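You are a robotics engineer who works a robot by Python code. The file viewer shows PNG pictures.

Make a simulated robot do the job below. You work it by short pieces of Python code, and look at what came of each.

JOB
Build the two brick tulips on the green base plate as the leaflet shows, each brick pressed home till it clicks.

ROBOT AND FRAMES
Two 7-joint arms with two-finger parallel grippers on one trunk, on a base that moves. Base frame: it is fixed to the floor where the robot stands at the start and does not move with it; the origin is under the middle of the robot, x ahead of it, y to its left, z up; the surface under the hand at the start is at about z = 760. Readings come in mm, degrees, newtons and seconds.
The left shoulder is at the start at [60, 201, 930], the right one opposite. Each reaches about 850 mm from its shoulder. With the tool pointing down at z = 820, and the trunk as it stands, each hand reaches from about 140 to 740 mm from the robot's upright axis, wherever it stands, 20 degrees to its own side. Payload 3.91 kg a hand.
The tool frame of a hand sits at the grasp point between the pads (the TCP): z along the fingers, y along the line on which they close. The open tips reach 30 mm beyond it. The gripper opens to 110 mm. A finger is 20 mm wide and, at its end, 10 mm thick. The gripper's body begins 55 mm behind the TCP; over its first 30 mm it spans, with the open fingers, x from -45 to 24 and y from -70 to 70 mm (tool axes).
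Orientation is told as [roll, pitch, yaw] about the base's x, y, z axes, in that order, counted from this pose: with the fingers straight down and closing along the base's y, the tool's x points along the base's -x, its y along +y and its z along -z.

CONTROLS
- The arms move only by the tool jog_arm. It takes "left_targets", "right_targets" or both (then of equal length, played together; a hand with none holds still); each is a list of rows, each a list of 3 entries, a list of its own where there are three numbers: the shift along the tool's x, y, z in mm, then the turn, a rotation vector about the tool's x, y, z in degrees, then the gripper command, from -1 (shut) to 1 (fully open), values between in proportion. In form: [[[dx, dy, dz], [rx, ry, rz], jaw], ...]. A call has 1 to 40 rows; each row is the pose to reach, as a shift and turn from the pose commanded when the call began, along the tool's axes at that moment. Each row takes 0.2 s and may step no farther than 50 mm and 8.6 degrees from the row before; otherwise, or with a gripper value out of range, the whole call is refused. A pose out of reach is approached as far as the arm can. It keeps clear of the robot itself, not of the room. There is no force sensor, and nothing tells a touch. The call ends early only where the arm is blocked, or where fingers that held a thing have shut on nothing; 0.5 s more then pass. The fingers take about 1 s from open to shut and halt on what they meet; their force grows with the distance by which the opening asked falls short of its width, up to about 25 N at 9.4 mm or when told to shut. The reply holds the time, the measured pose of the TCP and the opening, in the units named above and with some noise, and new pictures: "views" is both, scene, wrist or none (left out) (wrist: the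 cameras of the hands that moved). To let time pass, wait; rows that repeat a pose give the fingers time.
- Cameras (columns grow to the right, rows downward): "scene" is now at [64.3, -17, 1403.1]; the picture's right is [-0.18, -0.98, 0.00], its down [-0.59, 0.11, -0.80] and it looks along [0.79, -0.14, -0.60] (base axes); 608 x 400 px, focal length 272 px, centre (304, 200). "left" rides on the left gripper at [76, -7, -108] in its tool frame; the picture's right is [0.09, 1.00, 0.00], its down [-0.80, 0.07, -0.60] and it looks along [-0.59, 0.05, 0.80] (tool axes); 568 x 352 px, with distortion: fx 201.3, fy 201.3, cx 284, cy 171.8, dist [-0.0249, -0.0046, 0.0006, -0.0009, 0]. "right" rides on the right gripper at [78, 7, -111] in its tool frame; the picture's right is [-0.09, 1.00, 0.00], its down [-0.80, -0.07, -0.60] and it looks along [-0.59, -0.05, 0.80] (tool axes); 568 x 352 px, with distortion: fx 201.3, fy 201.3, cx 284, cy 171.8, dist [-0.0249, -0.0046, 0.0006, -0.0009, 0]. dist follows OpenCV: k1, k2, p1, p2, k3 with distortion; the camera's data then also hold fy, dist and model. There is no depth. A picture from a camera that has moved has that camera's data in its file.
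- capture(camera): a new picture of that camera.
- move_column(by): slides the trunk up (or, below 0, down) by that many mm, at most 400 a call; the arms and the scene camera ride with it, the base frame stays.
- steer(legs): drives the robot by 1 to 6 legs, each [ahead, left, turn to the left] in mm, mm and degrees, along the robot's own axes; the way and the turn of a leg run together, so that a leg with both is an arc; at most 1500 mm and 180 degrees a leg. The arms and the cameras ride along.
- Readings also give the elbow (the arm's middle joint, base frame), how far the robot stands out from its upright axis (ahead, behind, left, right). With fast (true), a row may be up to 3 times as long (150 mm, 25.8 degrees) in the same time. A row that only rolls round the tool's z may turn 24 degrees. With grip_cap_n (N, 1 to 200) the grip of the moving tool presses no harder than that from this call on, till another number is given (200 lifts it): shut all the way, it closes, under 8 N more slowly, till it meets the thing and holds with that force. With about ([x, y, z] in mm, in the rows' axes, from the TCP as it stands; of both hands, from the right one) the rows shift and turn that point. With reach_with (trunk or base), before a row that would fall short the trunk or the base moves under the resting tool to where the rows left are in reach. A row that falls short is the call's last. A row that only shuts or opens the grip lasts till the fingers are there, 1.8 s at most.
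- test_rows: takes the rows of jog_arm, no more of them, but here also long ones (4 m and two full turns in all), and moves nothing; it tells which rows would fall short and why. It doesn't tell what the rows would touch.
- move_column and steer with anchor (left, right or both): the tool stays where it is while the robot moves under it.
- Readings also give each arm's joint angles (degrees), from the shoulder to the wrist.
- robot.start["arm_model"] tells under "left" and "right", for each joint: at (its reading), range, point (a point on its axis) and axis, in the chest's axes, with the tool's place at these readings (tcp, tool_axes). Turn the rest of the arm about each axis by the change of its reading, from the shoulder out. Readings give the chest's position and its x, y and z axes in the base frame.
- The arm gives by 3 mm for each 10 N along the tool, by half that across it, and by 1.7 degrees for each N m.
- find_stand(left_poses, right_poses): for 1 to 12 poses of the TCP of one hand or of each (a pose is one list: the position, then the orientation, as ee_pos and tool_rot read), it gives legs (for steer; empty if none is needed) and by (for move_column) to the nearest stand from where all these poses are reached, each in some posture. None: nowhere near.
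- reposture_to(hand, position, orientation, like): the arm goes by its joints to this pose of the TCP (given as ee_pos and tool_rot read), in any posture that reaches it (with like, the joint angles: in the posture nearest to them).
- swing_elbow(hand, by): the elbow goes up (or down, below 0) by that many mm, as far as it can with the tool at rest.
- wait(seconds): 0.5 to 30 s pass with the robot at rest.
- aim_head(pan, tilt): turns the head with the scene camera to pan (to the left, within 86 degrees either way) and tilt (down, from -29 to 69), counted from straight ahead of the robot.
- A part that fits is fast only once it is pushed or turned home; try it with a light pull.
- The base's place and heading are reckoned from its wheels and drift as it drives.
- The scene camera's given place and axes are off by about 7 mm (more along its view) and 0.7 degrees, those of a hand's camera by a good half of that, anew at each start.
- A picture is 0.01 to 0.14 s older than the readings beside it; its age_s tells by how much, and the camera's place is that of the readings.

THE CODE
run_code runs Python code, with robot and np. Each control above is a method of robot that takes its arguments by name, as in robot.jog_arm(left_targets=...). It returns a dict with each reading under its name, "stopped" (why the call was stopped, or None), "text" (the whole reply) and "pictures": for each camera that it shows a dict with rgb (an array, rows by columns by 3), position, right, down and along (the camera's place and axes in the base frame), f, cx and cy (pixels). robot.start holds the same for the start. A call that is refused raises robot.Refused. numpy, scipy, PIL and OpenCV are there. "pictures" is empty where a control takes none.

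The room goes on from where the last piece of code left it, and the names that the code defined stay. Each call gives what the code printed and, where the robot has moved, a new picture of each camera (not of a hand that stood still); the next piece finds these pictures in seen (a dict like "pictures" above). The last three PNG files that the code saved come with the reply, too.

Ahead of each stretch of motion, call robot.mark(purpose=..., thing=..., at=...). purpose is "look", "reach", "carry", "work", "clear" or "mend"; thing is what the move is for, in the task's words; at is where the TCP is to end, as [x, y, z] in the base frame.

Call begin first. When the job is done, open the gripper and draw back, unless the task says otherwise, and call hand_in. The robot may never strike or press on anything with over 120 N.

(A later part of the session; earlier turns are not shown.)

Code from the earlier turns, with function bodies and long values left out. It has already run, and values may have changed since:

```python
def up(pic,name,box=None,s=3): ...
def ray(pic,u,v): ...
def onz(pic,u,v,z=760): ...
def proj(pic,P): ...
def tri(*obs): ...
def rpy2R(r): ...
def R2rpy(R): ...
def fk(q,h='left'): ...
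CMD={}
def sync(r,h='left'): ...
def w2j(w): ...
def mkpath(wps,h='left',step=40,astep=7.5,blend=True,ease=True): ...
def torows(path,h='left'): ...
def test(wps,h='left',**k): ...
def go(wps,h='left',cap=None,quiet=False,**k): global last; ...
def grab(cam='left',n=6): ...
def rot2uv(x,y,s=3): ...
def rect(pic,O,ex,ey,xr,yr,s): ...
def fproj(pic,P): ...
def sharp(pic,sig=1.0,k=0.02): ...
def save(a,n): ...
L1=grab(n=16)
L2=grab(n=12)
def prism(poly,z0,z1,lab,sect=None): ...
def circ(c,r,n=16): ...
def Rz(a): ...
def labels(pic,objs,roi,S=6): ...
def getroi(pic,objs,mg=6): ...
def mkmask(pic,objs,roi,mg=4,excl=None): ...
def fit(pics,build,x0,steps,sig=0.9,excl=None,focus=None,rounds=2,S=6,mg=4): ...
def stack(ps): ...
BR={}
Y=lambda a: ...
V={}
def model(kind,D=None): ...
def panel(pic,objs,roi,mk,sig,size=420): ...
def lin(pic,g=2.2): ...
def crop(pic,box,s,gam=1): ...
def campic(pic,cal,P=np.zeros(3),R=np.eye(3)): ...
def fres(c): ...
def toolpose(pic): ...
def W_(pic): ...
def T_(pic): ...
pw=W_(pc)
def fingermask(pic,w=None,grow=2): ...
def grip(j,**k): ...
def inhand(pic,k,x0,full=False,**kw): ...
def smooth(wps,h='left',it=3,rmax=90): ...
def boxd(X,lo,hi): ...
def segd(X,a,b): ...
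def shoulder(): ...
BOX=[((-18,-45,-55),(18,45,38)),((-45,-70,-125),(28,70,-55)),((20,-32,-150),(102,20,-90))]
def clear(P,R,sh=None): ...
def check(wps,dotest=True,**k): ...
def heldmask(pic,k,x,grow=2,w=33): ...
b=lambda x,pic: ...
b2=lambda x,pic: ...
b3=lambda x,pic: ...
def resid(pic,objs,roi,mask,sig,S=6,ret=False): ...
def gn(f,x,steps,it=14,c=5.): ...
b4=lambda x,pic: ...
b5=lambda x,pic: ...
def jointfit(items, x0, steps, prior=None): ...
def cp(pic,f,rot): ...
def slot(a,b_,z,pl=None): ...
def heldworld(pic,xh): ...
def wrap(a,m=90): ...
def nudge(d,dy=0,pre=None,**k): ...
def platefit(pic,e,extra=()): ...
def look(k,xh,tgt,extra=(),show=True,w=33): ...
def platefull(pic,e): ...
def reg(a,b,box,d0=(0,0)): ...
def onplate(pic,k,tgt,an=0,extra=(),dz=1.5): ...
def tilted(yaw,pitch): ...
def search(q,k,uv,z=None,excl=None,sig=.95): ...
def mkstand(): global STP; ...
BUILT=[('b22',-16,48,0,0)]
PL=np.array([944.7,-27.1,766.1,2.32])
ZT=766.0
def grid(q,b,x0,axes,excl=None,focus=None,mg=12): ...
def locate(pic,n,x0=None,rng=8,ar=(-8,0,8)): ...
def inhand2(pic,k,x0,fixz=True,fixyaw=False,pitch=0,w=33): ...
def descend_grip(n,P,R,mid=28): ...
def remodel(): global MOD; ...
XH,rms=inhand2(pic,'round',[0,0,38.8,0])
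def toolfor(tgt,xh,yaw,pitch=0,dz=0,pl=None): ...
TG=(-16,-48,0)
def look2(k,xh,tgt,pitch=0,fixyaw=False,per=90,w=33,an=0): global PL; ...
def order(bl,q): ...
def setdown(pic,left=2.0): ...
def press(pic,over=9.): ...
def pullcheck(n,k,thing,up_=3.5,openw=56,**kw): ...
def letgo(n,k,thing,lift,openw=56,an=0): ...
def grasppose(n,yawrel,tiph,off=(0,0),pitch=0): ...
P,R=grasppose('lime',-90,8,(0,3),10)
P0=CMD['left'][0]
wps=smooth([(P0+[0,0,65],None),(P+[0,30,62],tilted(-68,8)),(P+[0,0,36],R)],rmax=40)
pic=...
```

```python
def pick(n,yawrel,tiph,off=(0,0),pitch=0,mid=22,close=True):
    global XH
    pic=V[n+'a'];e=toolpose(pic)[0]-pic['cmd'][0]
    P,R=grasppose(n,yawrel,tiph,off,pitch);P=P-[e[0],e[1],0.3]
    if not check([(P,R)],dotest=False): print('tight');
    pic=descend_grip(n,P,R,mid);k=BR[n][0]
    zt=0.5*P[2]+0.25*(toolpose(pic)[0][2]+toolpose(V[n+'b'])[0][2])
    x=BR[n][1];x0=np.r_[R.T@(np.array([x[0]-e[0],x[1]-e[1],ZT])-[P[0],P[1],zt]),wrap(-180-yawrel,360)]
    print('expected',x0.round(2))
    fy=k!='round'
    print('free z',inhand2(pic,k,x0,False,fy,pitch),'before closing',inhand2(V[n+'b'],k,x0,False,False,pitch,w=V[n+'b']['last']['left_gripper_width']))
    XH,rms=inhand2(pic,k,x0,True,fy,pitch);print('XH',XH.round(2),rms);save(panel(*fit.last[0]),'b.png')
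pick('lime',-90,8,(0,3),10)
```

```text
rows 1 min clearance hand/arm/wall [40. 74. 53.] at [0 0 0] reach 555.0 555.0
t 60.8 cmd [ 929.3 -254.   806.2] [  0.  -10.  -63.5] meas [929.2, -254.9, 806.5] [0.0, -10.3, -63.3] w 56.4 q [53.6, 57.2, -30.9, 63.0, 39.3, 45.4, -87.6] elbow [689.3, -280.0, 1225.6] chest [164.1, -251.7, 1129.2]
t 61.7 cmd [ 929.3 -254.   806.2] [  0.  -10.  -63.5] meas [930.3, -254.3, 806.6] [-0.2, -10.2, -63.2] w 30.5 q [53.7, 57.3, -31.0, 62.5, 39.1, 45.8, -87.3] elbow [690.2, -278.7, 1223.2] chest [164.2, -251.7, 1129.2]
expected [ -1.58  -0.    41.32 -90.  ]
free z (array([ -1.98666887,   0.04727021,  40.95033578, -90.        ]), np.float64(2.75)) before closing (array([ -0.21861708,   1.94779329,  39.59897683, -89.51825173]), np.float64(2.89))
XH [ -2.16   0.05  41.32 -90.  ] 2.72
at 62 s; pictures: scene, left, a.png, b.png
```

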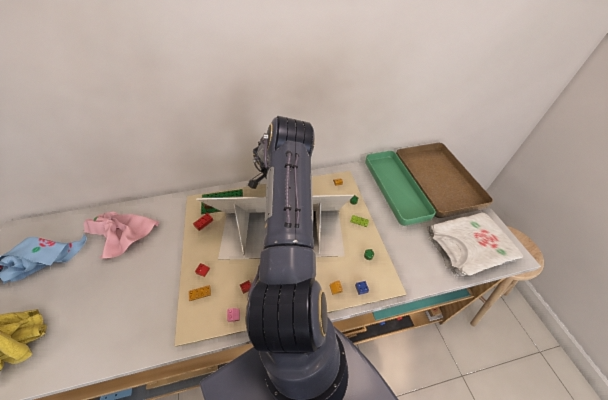

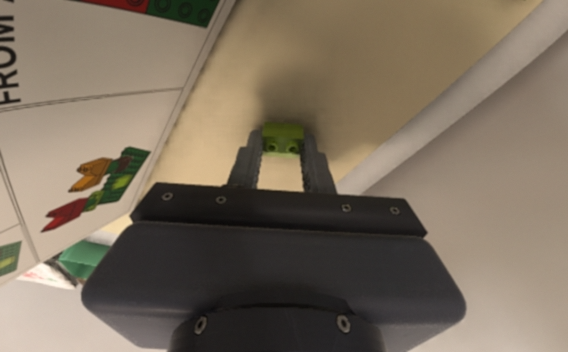

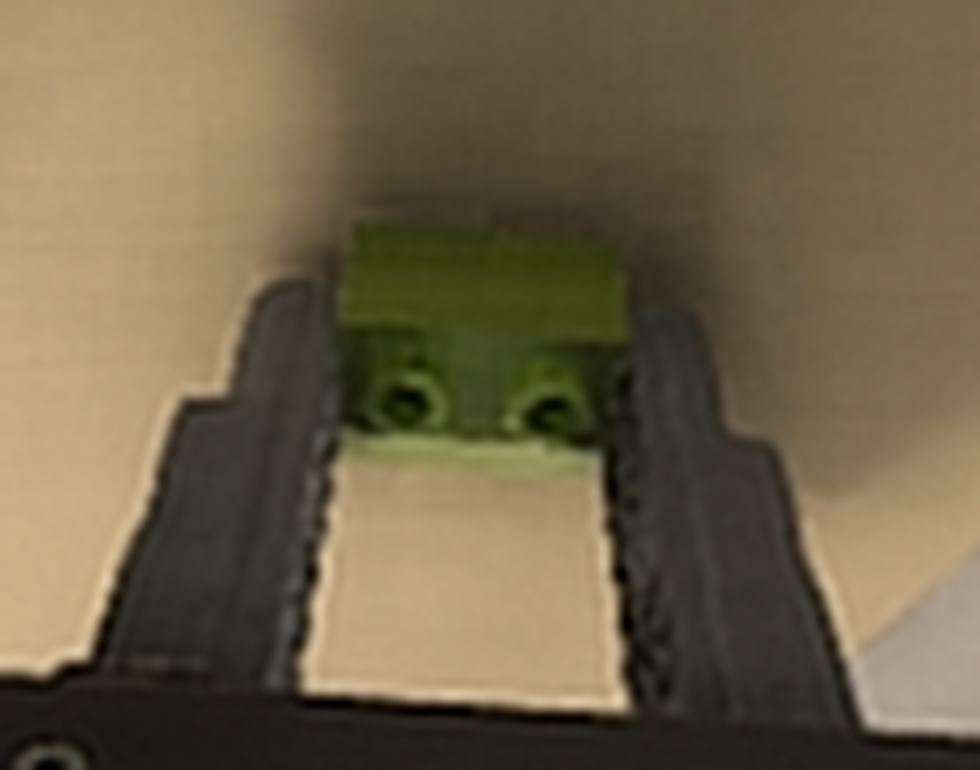

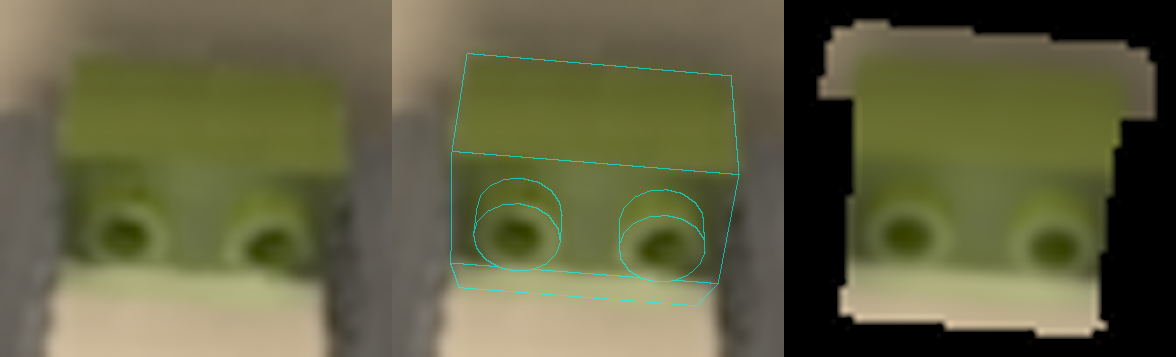

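```python
XH=inhand2(V['limec'],'slope',[-1.9,0,40.8,-90],True,True,10)[0];print(XH)
TG=(32,0,0);KW=dict(pitch=10,fixyaw=True,per=360,an=90)
P,R=toolfor(TG,XH,PL[3]+90-180-XH[3],pitch=10,dz=9.5);print(P)
P0=CMD['left'][0]
wps=smooth([(P0+[0,0,70],None),(P+[0,0,55],R),(P,R)],rmax=40)
robot.mark(purpose='carry',thing='lime slope brick',at=(P-[0,0,9]).round().tolist())
if check(wps):
    r=go(wps)
    V['limeh']=look2('slope',XH,TG,**KW)
```

```text
[ -1.86986436   0.07544588  40.8        -90.        ]
[966.65098519 -28.23912565 821.35545778]
rows 12 min clearance hand/arm/wall [37. 53. 35.] at [11 11  6] reach 545.0 602.0
every row is in reach
t 64.6 cmd [966.7 -28.2 821.4] [  0.  -10.    1.4] meas [966.6, -29.3, 819.3] [0.0, -10.3, 1.6] w 30.6 q [73.0, 63.9, -41.9, 44.2, 48.8, 53.4, -37.4] elbow [704.4, -187.4, 1170.6] chest [163.0, -251.4, 1130.9]
inhand now [ -1.75   0.1   40.8  -90.  ] 2.81
plate [944.94 -27.07 766.83   1.52] 3.16 [0.02 0.01 0.03 0.01]
need [ 1.28  1.91 -7.42  0.05] tool-cmd [-0.08 -0.19 -1.28] brick up [-0.22  0.01]
at 65 s; pictures: scene, left, b.png, a.png
```

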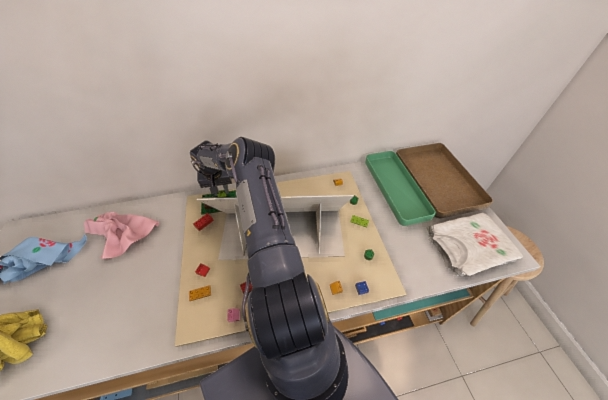

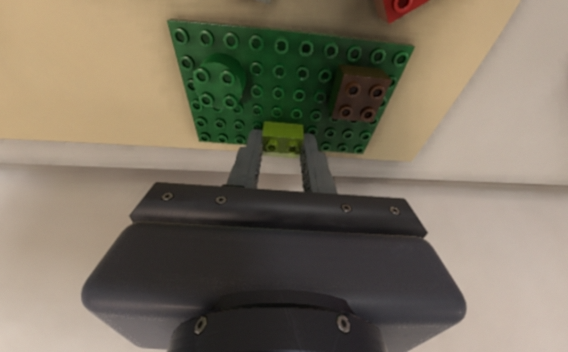

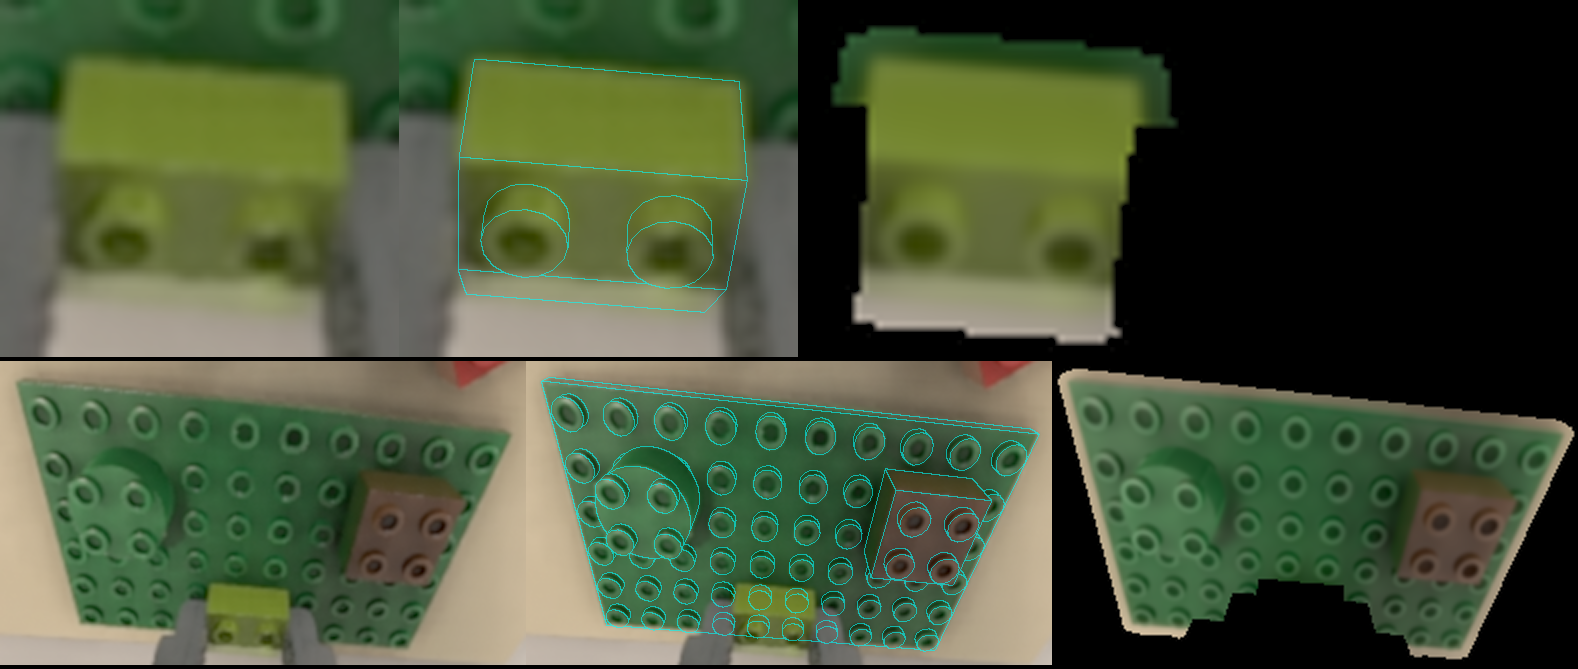

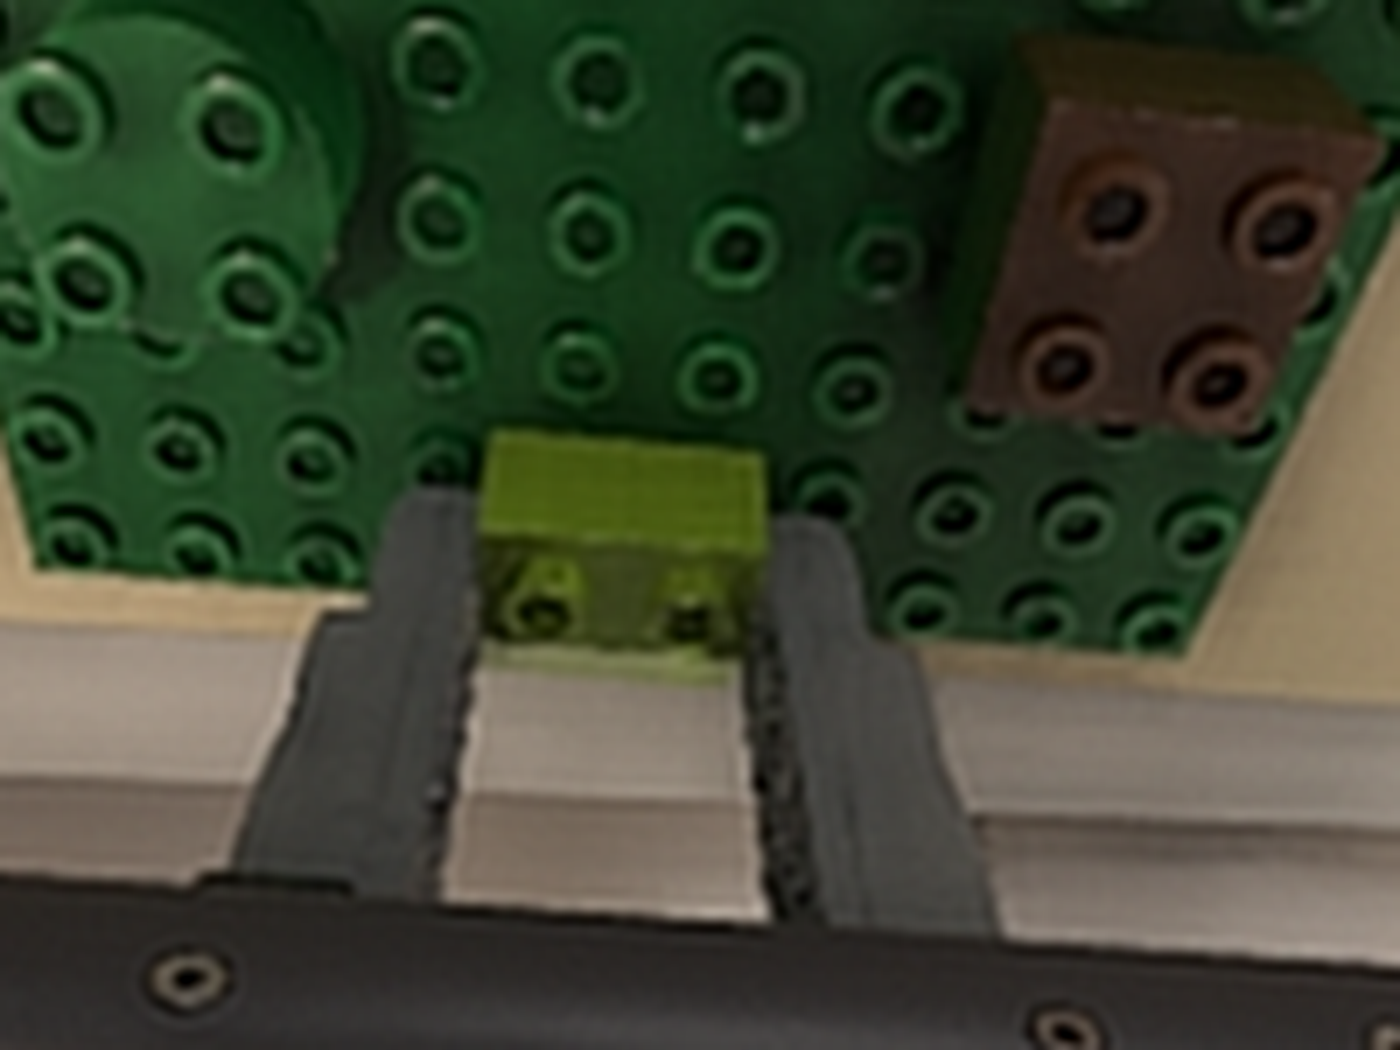

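```python
robot.mark(purpose='work',thing='lime slope brick',at=[968,-26,812])
r=setdown(V['limeh']);V['limei']=pic=look2('slope',XH,TG,**KW)
if np.hypot(*pic['need'][:2])<0.8:
    r=press(pic);V['limej']=pic=look2('slope',XH,TG,**KW)
```

```text
t 65.4 cmd [967.9 -26.3 815.9] [  0.  -10.    1.5] meas [967.4, -25.7, 816.1] [0.0, -10.1, 1.5] w 30.6 q [73.7, 64.9, -41.9, 42.5, 48.7, 53.8, -37.0] elbow [704.3, -186.1, 1165.1] chest [162.8, -251.4, 1131.0]
inhand now [ -1.78   0.13  40.8  -90.  ] 2.89
plate [944.73 -26.63 766.54   1.45] 3.27 [0.02 0.01 0.03 0.01]
need [-0.18 -0.77 -3.75  0.09] tool-cmd [-0.01  0.99  0.19] brick up [-0.08  0.  ]
t 66.7 cmd [968.1 -26.3 803.4] [  0.  -10.    1.5] meas [967.4, -25.3, 815.7] [-0.4, -10.3, 1.2] w 30.3 q [74.4, 65.5, -41.4, 41.2, 48.8, 54.2, -36.9] elbow [703.1, -181.7, 1161.2] chest [161.6, -251.5, 1130.5]
inhand now [ -1.93   0.24  40.8  -90.  ] 2.91
plate [944.67 -26.82 766.58   1.4 ] 3.25 [0.02 0.01 0.03 0.01]
need [-0.28 -0.88 -3.3   0.2 ] tool-cmd [-0.36  1.18 12.3 ] brick up [-0.35  0.39]
at 67 s; pictures: scene, left, b.png, a.png
```

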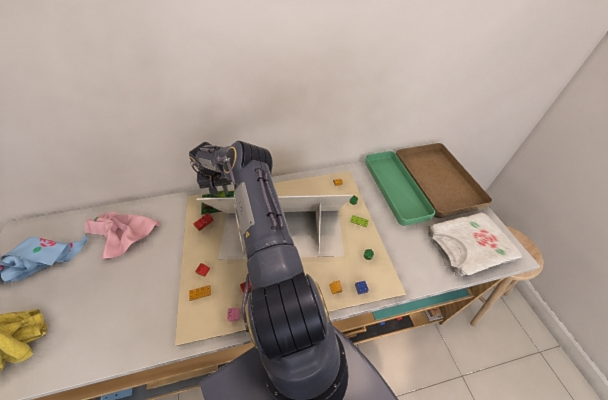

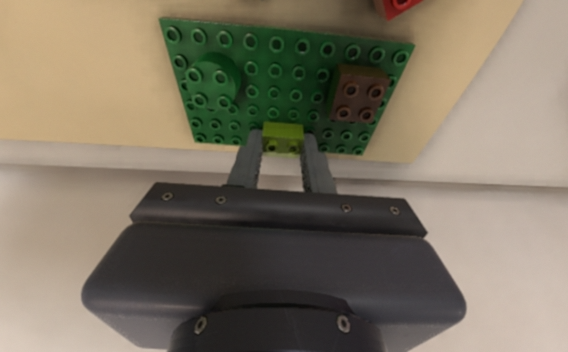

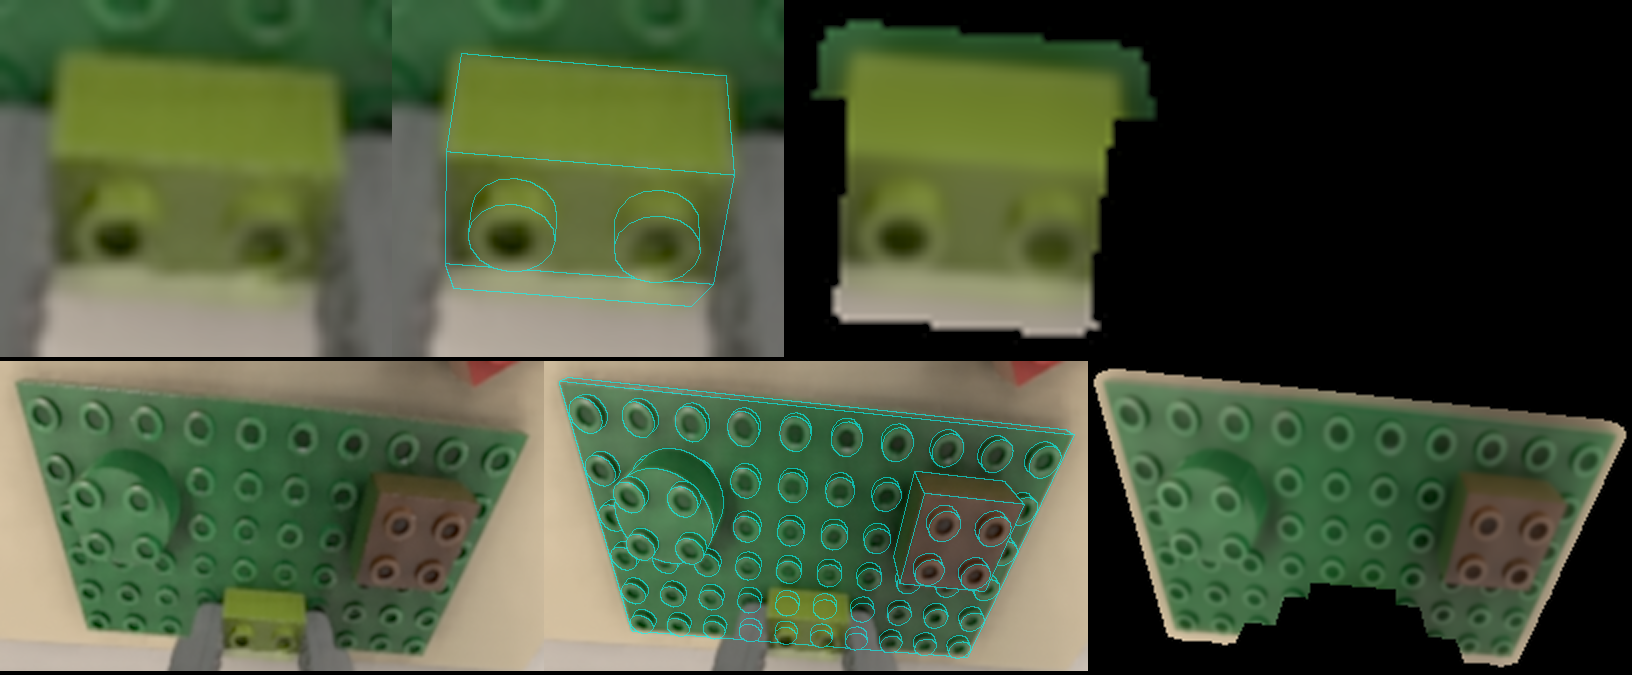

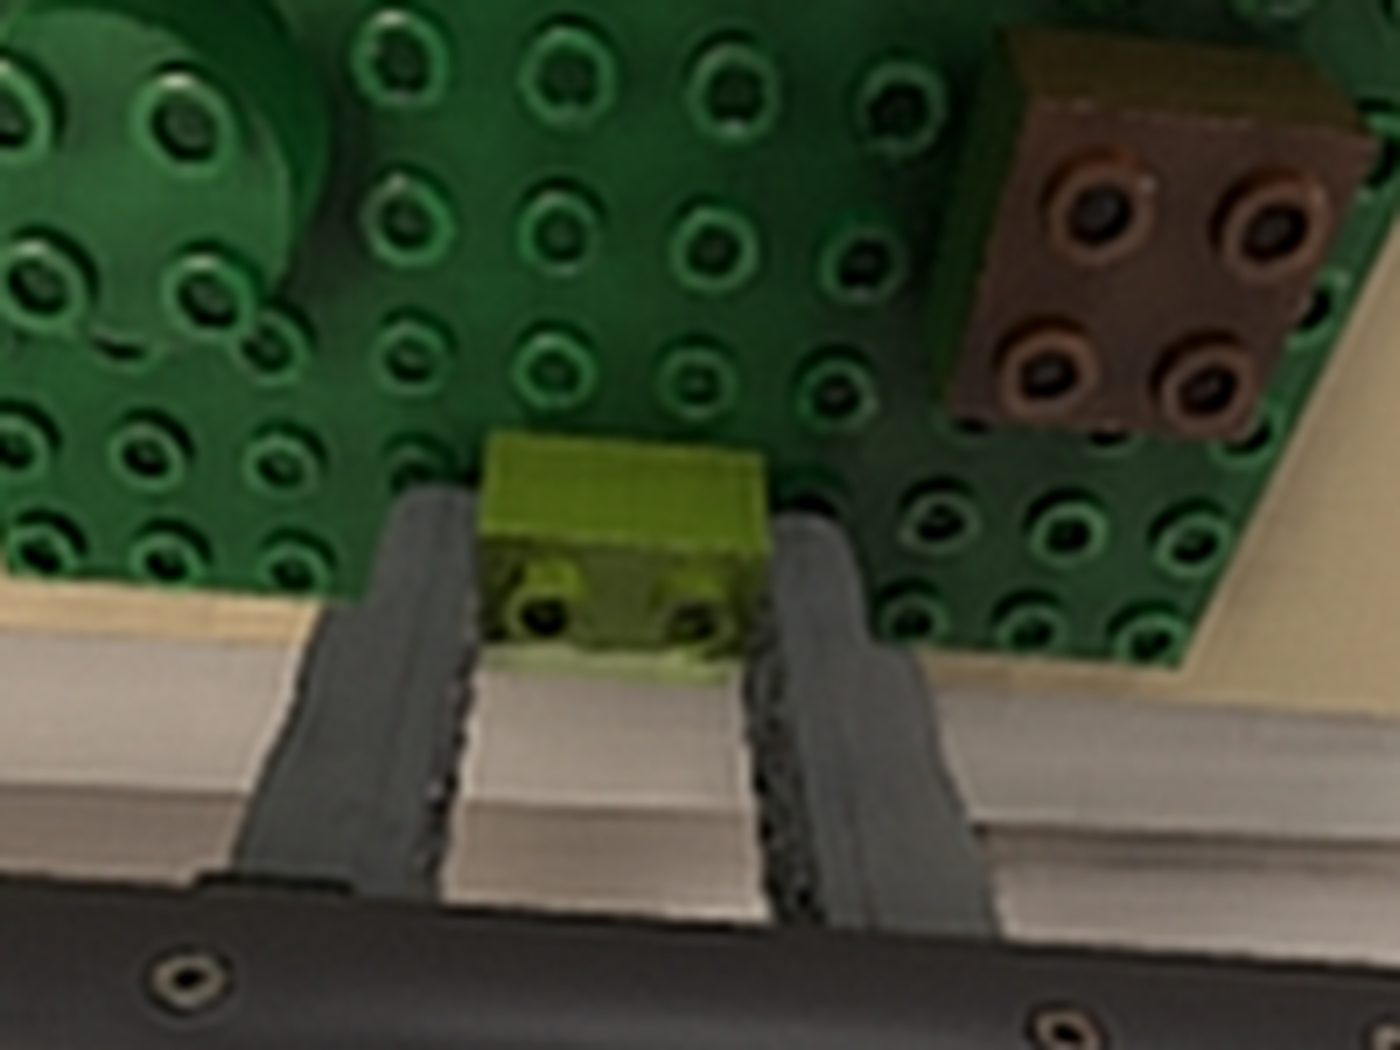

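```python
def recentre(pic,lift=4.9,left=2.3):
    n=pic['need'];P,R=CMD['left'];b=P+R@XH[:3];R2=Rz(n[3])@R;P2=b-R2@XH[:3]+[n[0],n[1],0]
    zs=toolpose(pic)[0][2]-(pic['pl'][2]-ZT)*.6+n[2]
    return go([([P[0],P[1],zs+lift-.8],None,None,8),([P2[0],P2[1],zs+lift],R2,None,1.5),([P2[0],P2[1],zs+left],None,None,2.7)],ease=False)
robot.mark(purpose='mend',thing='lime slope brick',at=[968,-27,812])
r=recentre(V['limej']);V['limei']=pic=look2('slope',XH,TG,**KW)
if np.hypot(*pic['need'][:2])<0.45:
    robot.mark(purpose='work',thing='lime slope brick',at=[968,-27,812])
    r=press(pic);V['limej']=pic=look2('slope',XH,TG,**KW)
```

```text
t 67.9 cmd [967.9 -27.2 814.3] [  0.  -10.    1.7] meas [968.5, -25.6, 813.5] [0.0, -10.1, 1.4] w 30.3 q [73.7, 64.9, -41.5, 42.7, 48.4, 53.5, -36.9] elbow [703.4, -182.0, 1163.7] chest [164.5, -250.6, 1130.2]
inhand now [ -2.     0.28  40.8  -90.  ] 2.94
plate [944.54 -26.36 766.95   1.39] 3.2 [0.02 0.01 0.03 0.01]
need [-0.41 -0.19 -1.13  0.01] tool-cmd [ 0.14  1.54 -0.41] brick up [-0.04 -0.03]
t 69.0 cmd [968.1 -27.2 803.8] [  0.  -10.    1.7] meas [967.6, -25.8, 811.7] [0.2, -10.2, 1.3] w 30.3 q [74.0, 65.7, -41.4, 41.6, 48.3, 53.5, -36.4] elbow [703.1, -180.3, 1156.3] chest [162.4, -251.1, 1130.8]
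inhand now [ -2.06   0.29  40.8  -90.  ] 3.11
plate [944.43 -26.17 766.63   1.26] 3.28 [0.02 0.01 0.03 0.01]
need [-0.44 -0.2   0.6  -0.04] tool-cmd [-0.22  1.58  8.06] brick up [-0.16 -0.17]
at 69 s; pictures: scene, left, b.png, a.png
```

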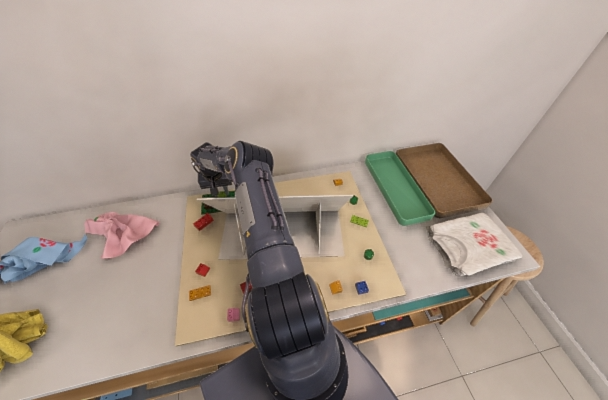

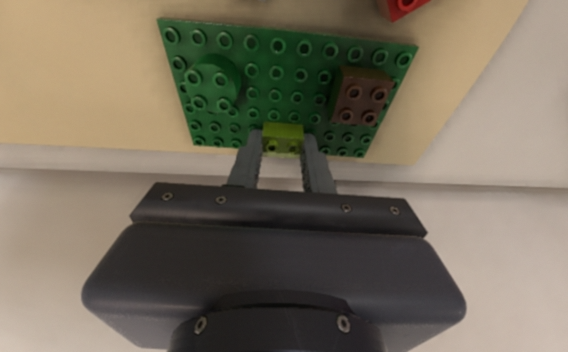

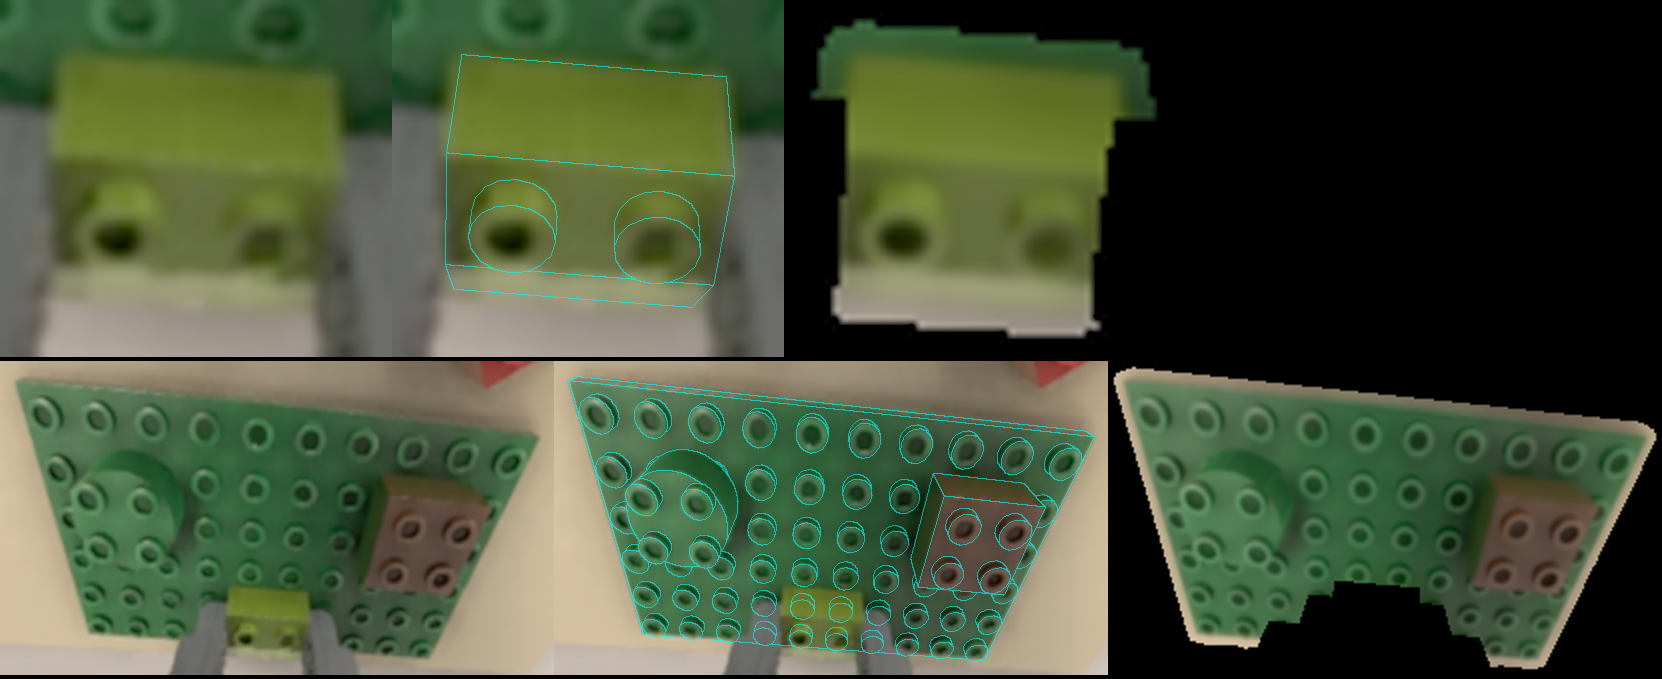

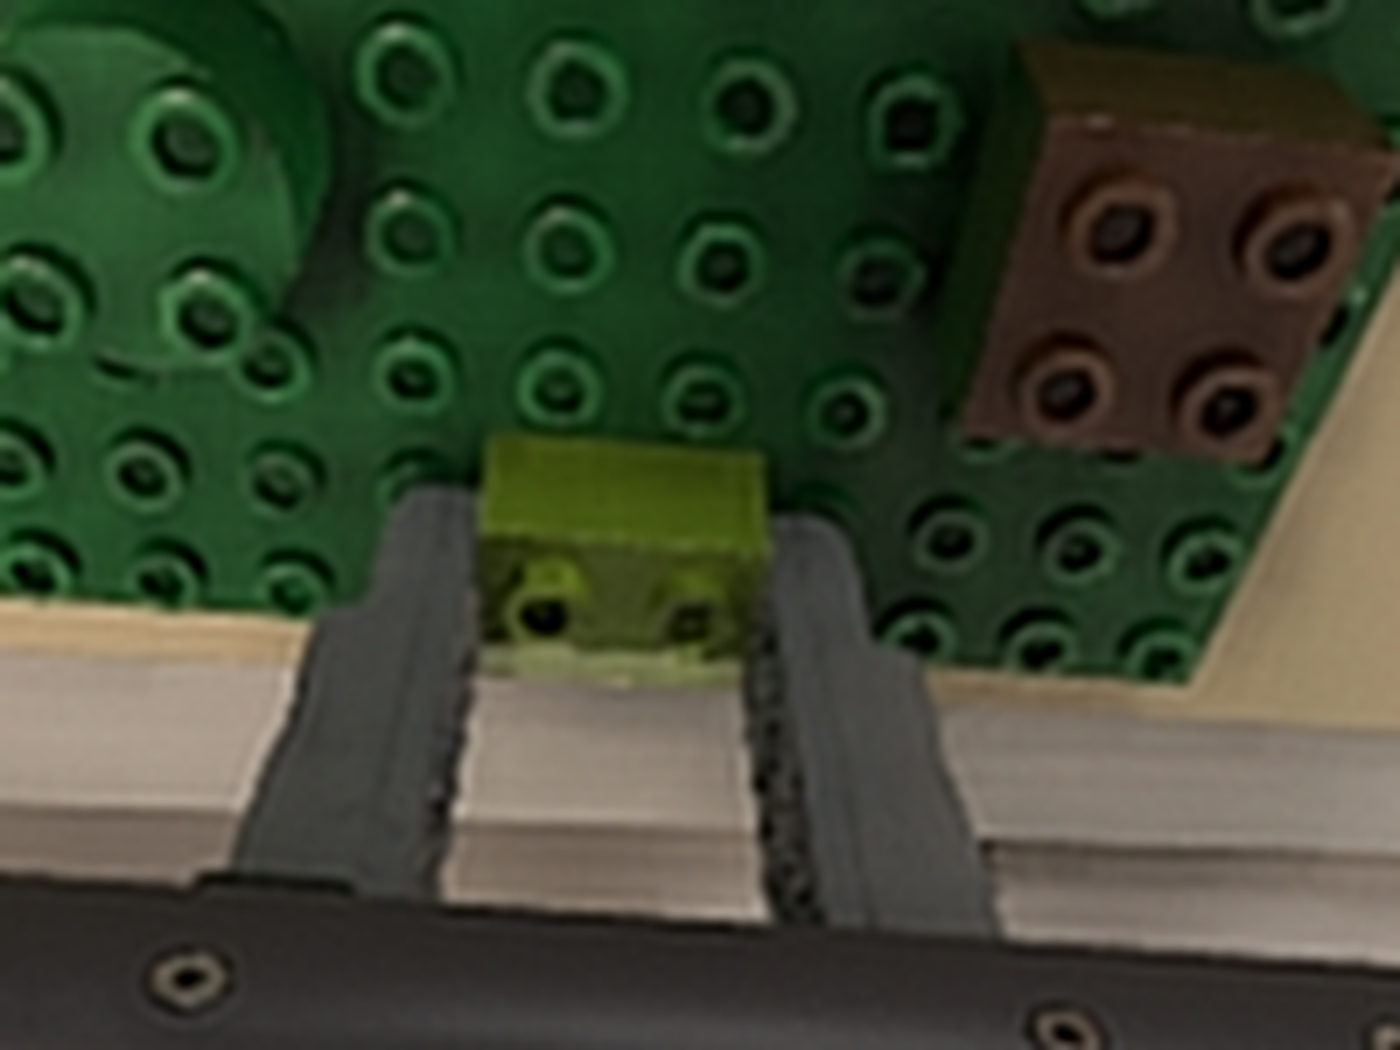

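```python
ok=pullcheck('lime','slope','lime slope brick',openw=52,**KW)
print(BR)
```

```text
t 69.9 cmd [967.9 -27.2 814.7] [  0.  -10.    1.7] meas [967.6, -28.2, 814.9] [0.1, -10.2, 1.3] w 30.3 q [73.0, 65.0, -42.9, 43.2, 49.9, 53.7, -37.4] elbow [703.7, -184.8, 1163.8] chest [162.2, -251.2, 1130.4]
inhand now [ -2.06   0.31  40.8  -90.  ] 2.94
plate [944.07 -28.47 769.29   1.29] 3.25 [0.01 0.01 0.03 0.01]
need [-0.45 -0.17  0.6  -0.06] tool-cmd [-0.34 -0.69 -0.2 ] brick up [-0.11 -0.1 ]
change on pull [-0.01  0.03 -0.   -0.02] plate lifted 3.29
t 70.6 cmd [967.9 -27.2 810.9] [  0.  -10.    1.7] meas [968.8, -27.2, 812.2] [0.1, -10.2, 1.3] w 30.3 q [73.3, 65.4, -42.9, 42.6, 49.9, 53.7, -37.2] elbow [706.0, -184.6, 1161.5] chest [162.0, -251.3, 1130.5]
t 71.4 cmd [967.9 -27.2 810.9] [  0.  -10.    1.7] meas [967.5, -27.9, 810.9] [0.0, -10.0, 1.9] w 51.5 q [73.3, 65.6, -43.0, 42.4, 49.8, 53.8, -36.5] elbow [702.4, -185.4, 1162.0] chest [162.0, -251.3, 1130.4]
released; plate [944.02 -28.63 766.71   2.07] 5.69
{'brown': ('b22', array([ 541.22993763, -560.48973646,   68.63360181])), 'g1': ('round', array([ 624.46730625, -516.39620569,    2.3552191 ])), 'lime24': ('p24', array([ 768.38666349, -528.01555825,  147.70345318])), 'os1': ('slope', array([ 543.52342832, -387.3505279 ,  183.57421471])), 'os2': ('slope', array([ 985.42273639, -503.28040905,   91.68436104])), 'g3': ('round', array([ 960.35229088, -401.35911003,  -20.47460641])), 'red24': ('b24', array([848.65338429,  36.06525584,  38.30997822])), 'rs1': ('slope', array([656.49318064,  25.89899687, 330.31531258])), 'or24': ('p24', array([597.03856301,  26.62611566,   7.36643537])), 'g2': ('round', array([ 858.05492991, -529.37241041,   30.09685899])), 'rs2': ('slope', array([ 580.14202068, -109.62378664,  109.38805978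])), 'lime': ('slope', array([ 934.73235693, -260.3463188 ,   26.48160891]))}
at 71 s; pictures: scene, left, b.png, a.png
```

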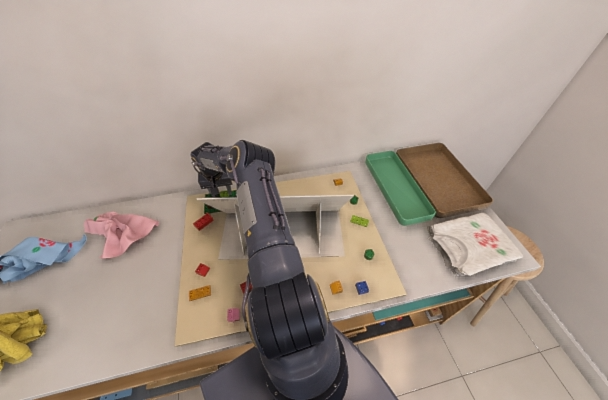

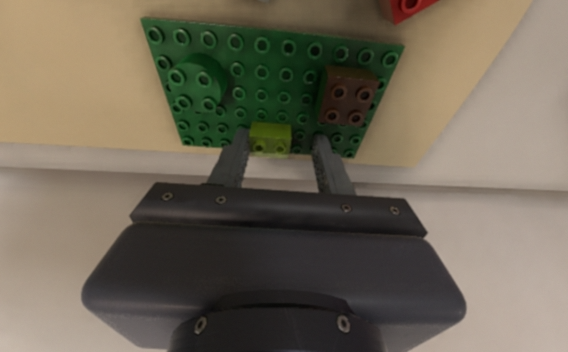

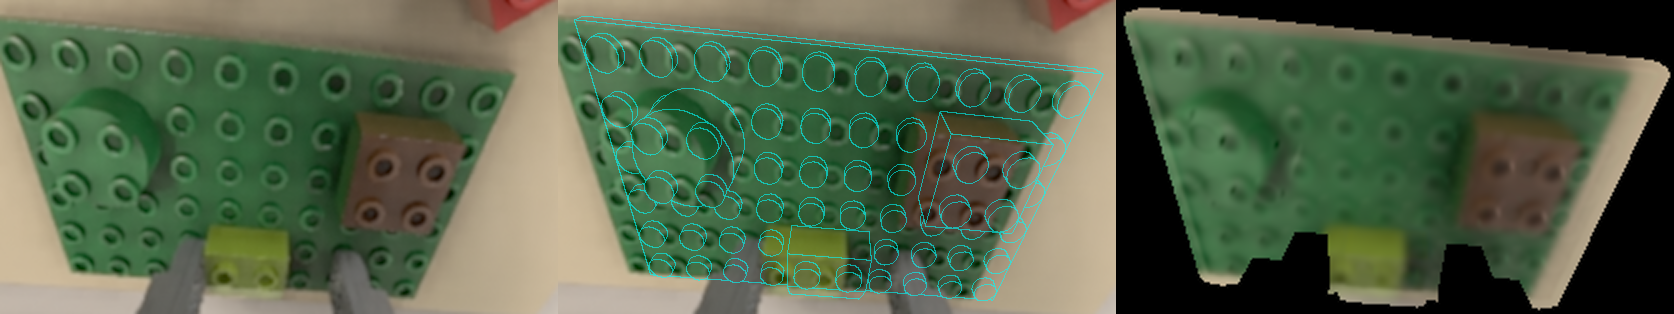

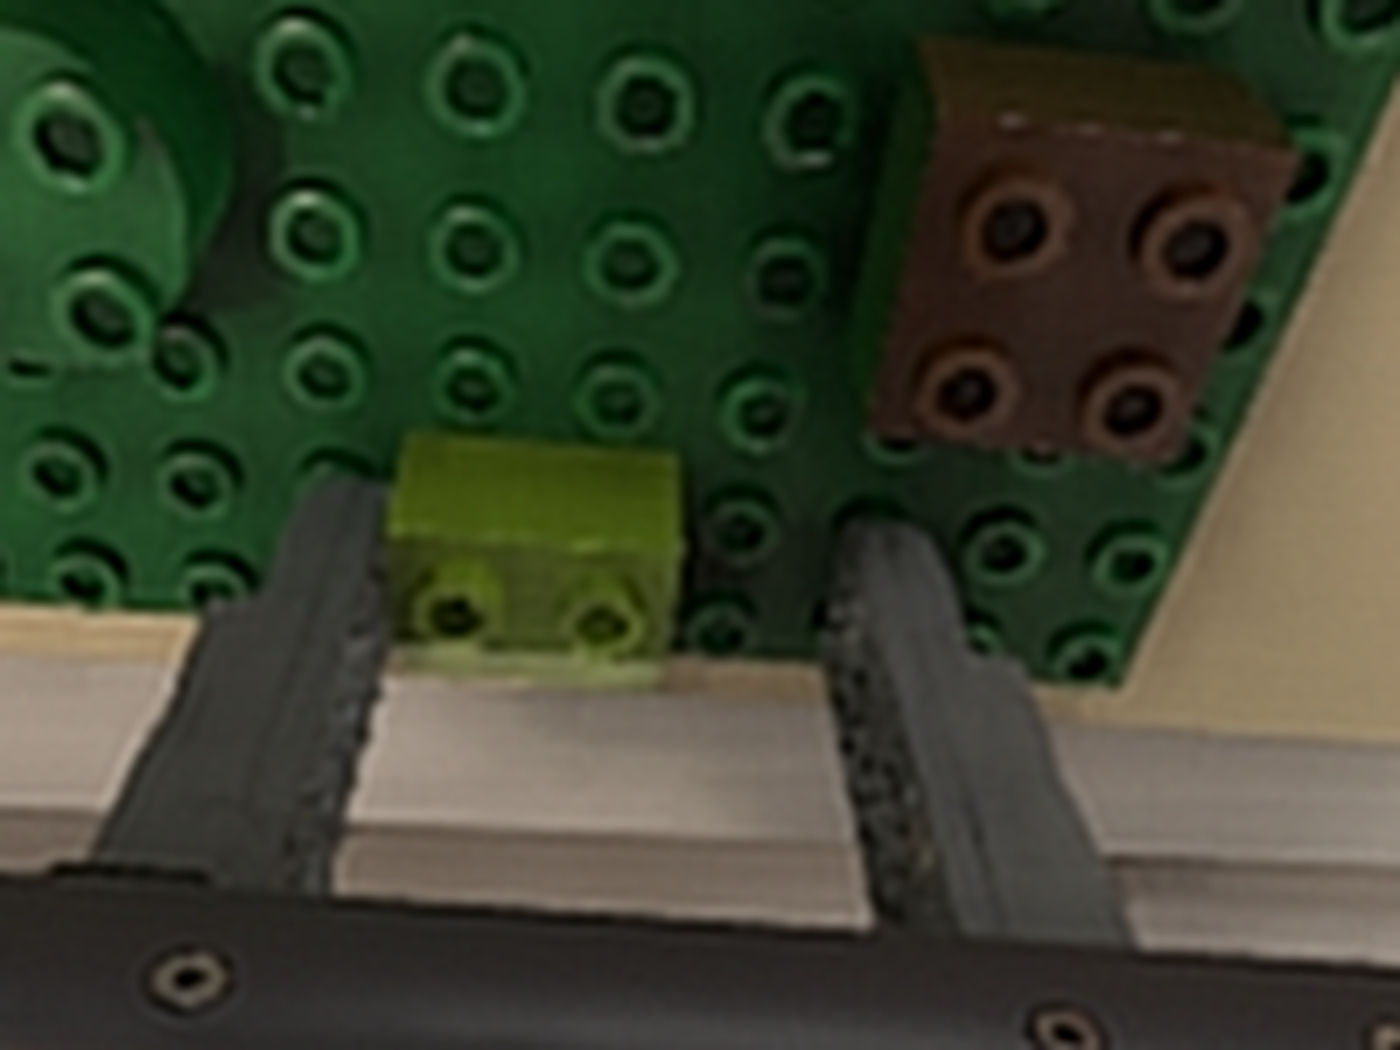

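```python
PL=np.array([944.3,-38.3,ZT,1.5]);p3=V['limel']
x=onplate(p3,'slope',(32,0,0),90,order(BUILT[:2],W_(p3)),dz=0);PL=np.array([x[0],x[1],ZT,x[3]])
b=lambda x,pic:[(MOD['p24'],np.array([x[0],x[1],ZT]),Rz(x[2]))]
for q in (pw,W_(L1),W_(L2)):
    x=grid(q,b,[765,-527,148],[np.arange(-8,9,2.)]*2+[[0]]);print(fit(q,b,x,[.3,.3,1],sig=.95))
BR['lime24']=('p24',np.array([764.5,-527,147.7]))
for yr in (-90,-270):
    P,R=grasppose('lime24',yr,1);print(yr,P,np.round(clear(P,R)))
Sn=grab('scene',8);up(Sn,'a.png',(170,120,280,220),10)
```

```text
free [944.95 -37.72 766.89   1.69  -0.64   0.38   0.79   0.99] 3.13
centred [944.94 -37.72 766.91   1.69  -0.06] 3.13
(array([ 764.11999653, -526.98390141,  147.9463255 ]), np.float64(4.670125633022594), array([0.03418393, 0.03015256, 0.11185894]))
(array([ 763.39263576, -524.03662569,  148.22950457]), np.float64(5.519887461375181), array([0.17031648, 0.18358932, 0.35124173]))
(array([ 763.60118369, -524.32070277,  148.20663352]), np.float64(3.994866426422658), array([0.12103772, 0.10599987, 0.26341497]))
-90 [ 764.5 -527.   800. ] [  7.  26. 231. 510.]
-270 [ 764.5 -527.   800. ] [  8.  26. 238. 510.]
at 71 s; pictures: b.png, a.png
```

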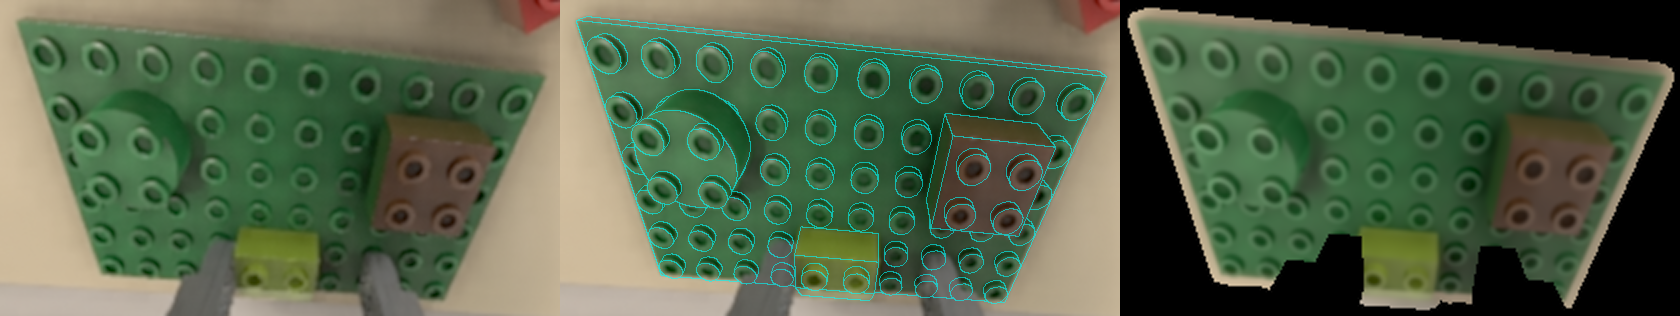

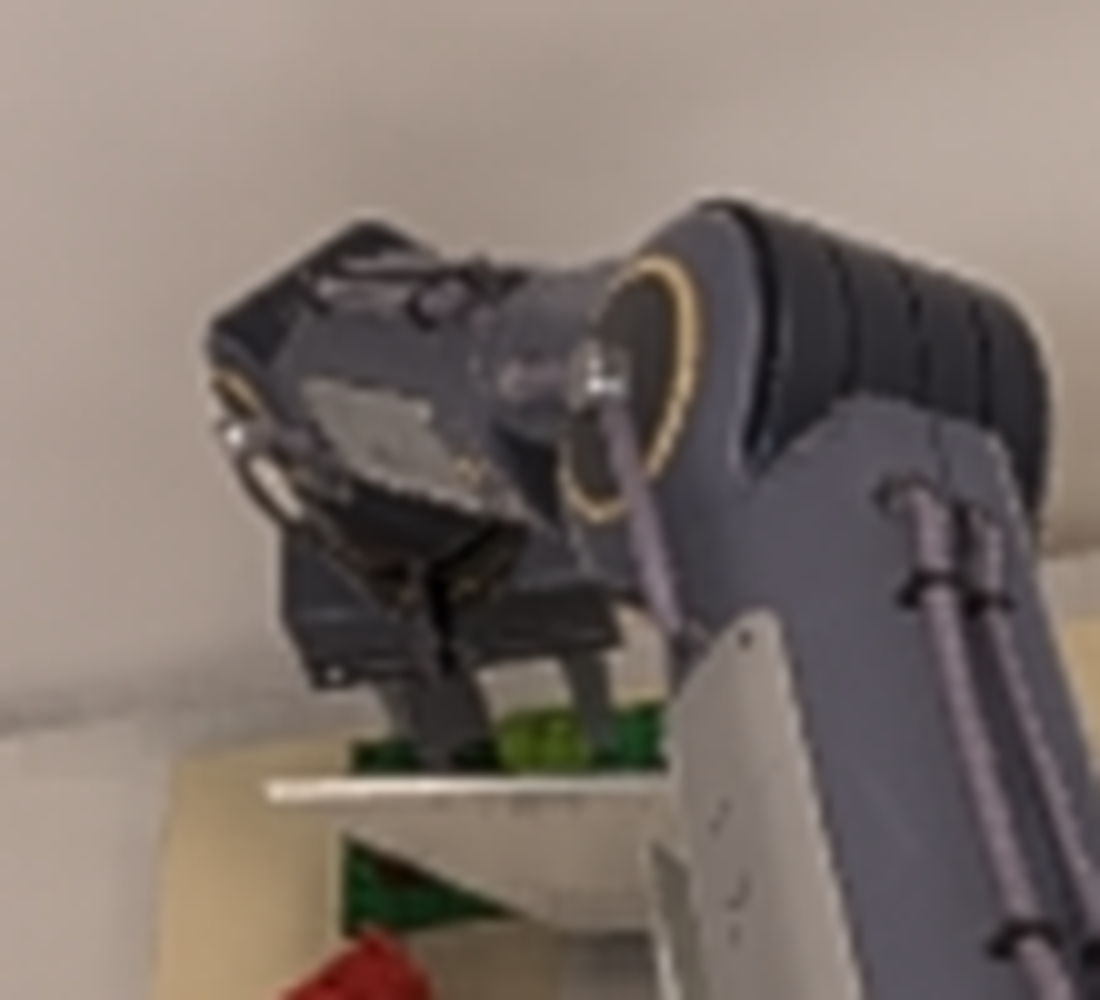

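```python
BOX[1]=((-45,-62,-125),(28,62,-55));BOX[2]=((20,-28,-160),(110,18,-103))
ZT=766.3;PL[2]=ZT
BR['lime24']=('p24',np.array([764,-526.5,148.]))
P,R=grasppose('lime24',-270,.6,(0,2));print(P,np.round(clear(P,R)))
P0,R0_=CMD['left']
wps=[(P0+[0,0.5,3],None,None,6)]+smooth([(P0+[-3,5,75],None),([915,-380,890],Y(-95)),([830,-545,880],Y(-118)),(P+[0,0,30],R,w2j(54))],rmax=70)
robot.mark(purpose='reach',thing='lime 2x4 plate',at=P.round().tolist())
if check(wps,step=45):
    r=go(wps,step=45)
    V['lime24a']=pic=grab();locate(pic,'lime24',rng=4,ar=(0,));up(sharp(pic),'a.png',(0,0,568,352),3)
```

```text
[ 762.94016147 -528.19609619  799.9       ] [ 16.  26. 237. 510.]
rows 21 min clearance hand/arm/wall [22. 42. 38.] at [20 20  4] reach 503.0 607.0
every row is in reach
t 76.2 cmd [ 762.9 -528.2  829.9] [   0.    0. -122.] meas [763.0, -527.0, 830.5] [0.1, -0.2, -122.0] w 54.5 q [13.5, 56.8, -31.1, 79.3, 13.8, 38.1, -94.1] elbow [591.6, -433.4, 1283.6] chest [162.9, -252.8, 1130.0]
lime24 [ 764.16 -526.43  148.09] rms 3.89 free z [ 764.13 -526.47  766.19  148.09] tool-cmd [0.52 0.5  0.63]
at 76 s; pictures: scene, left, b.png, a.png
```

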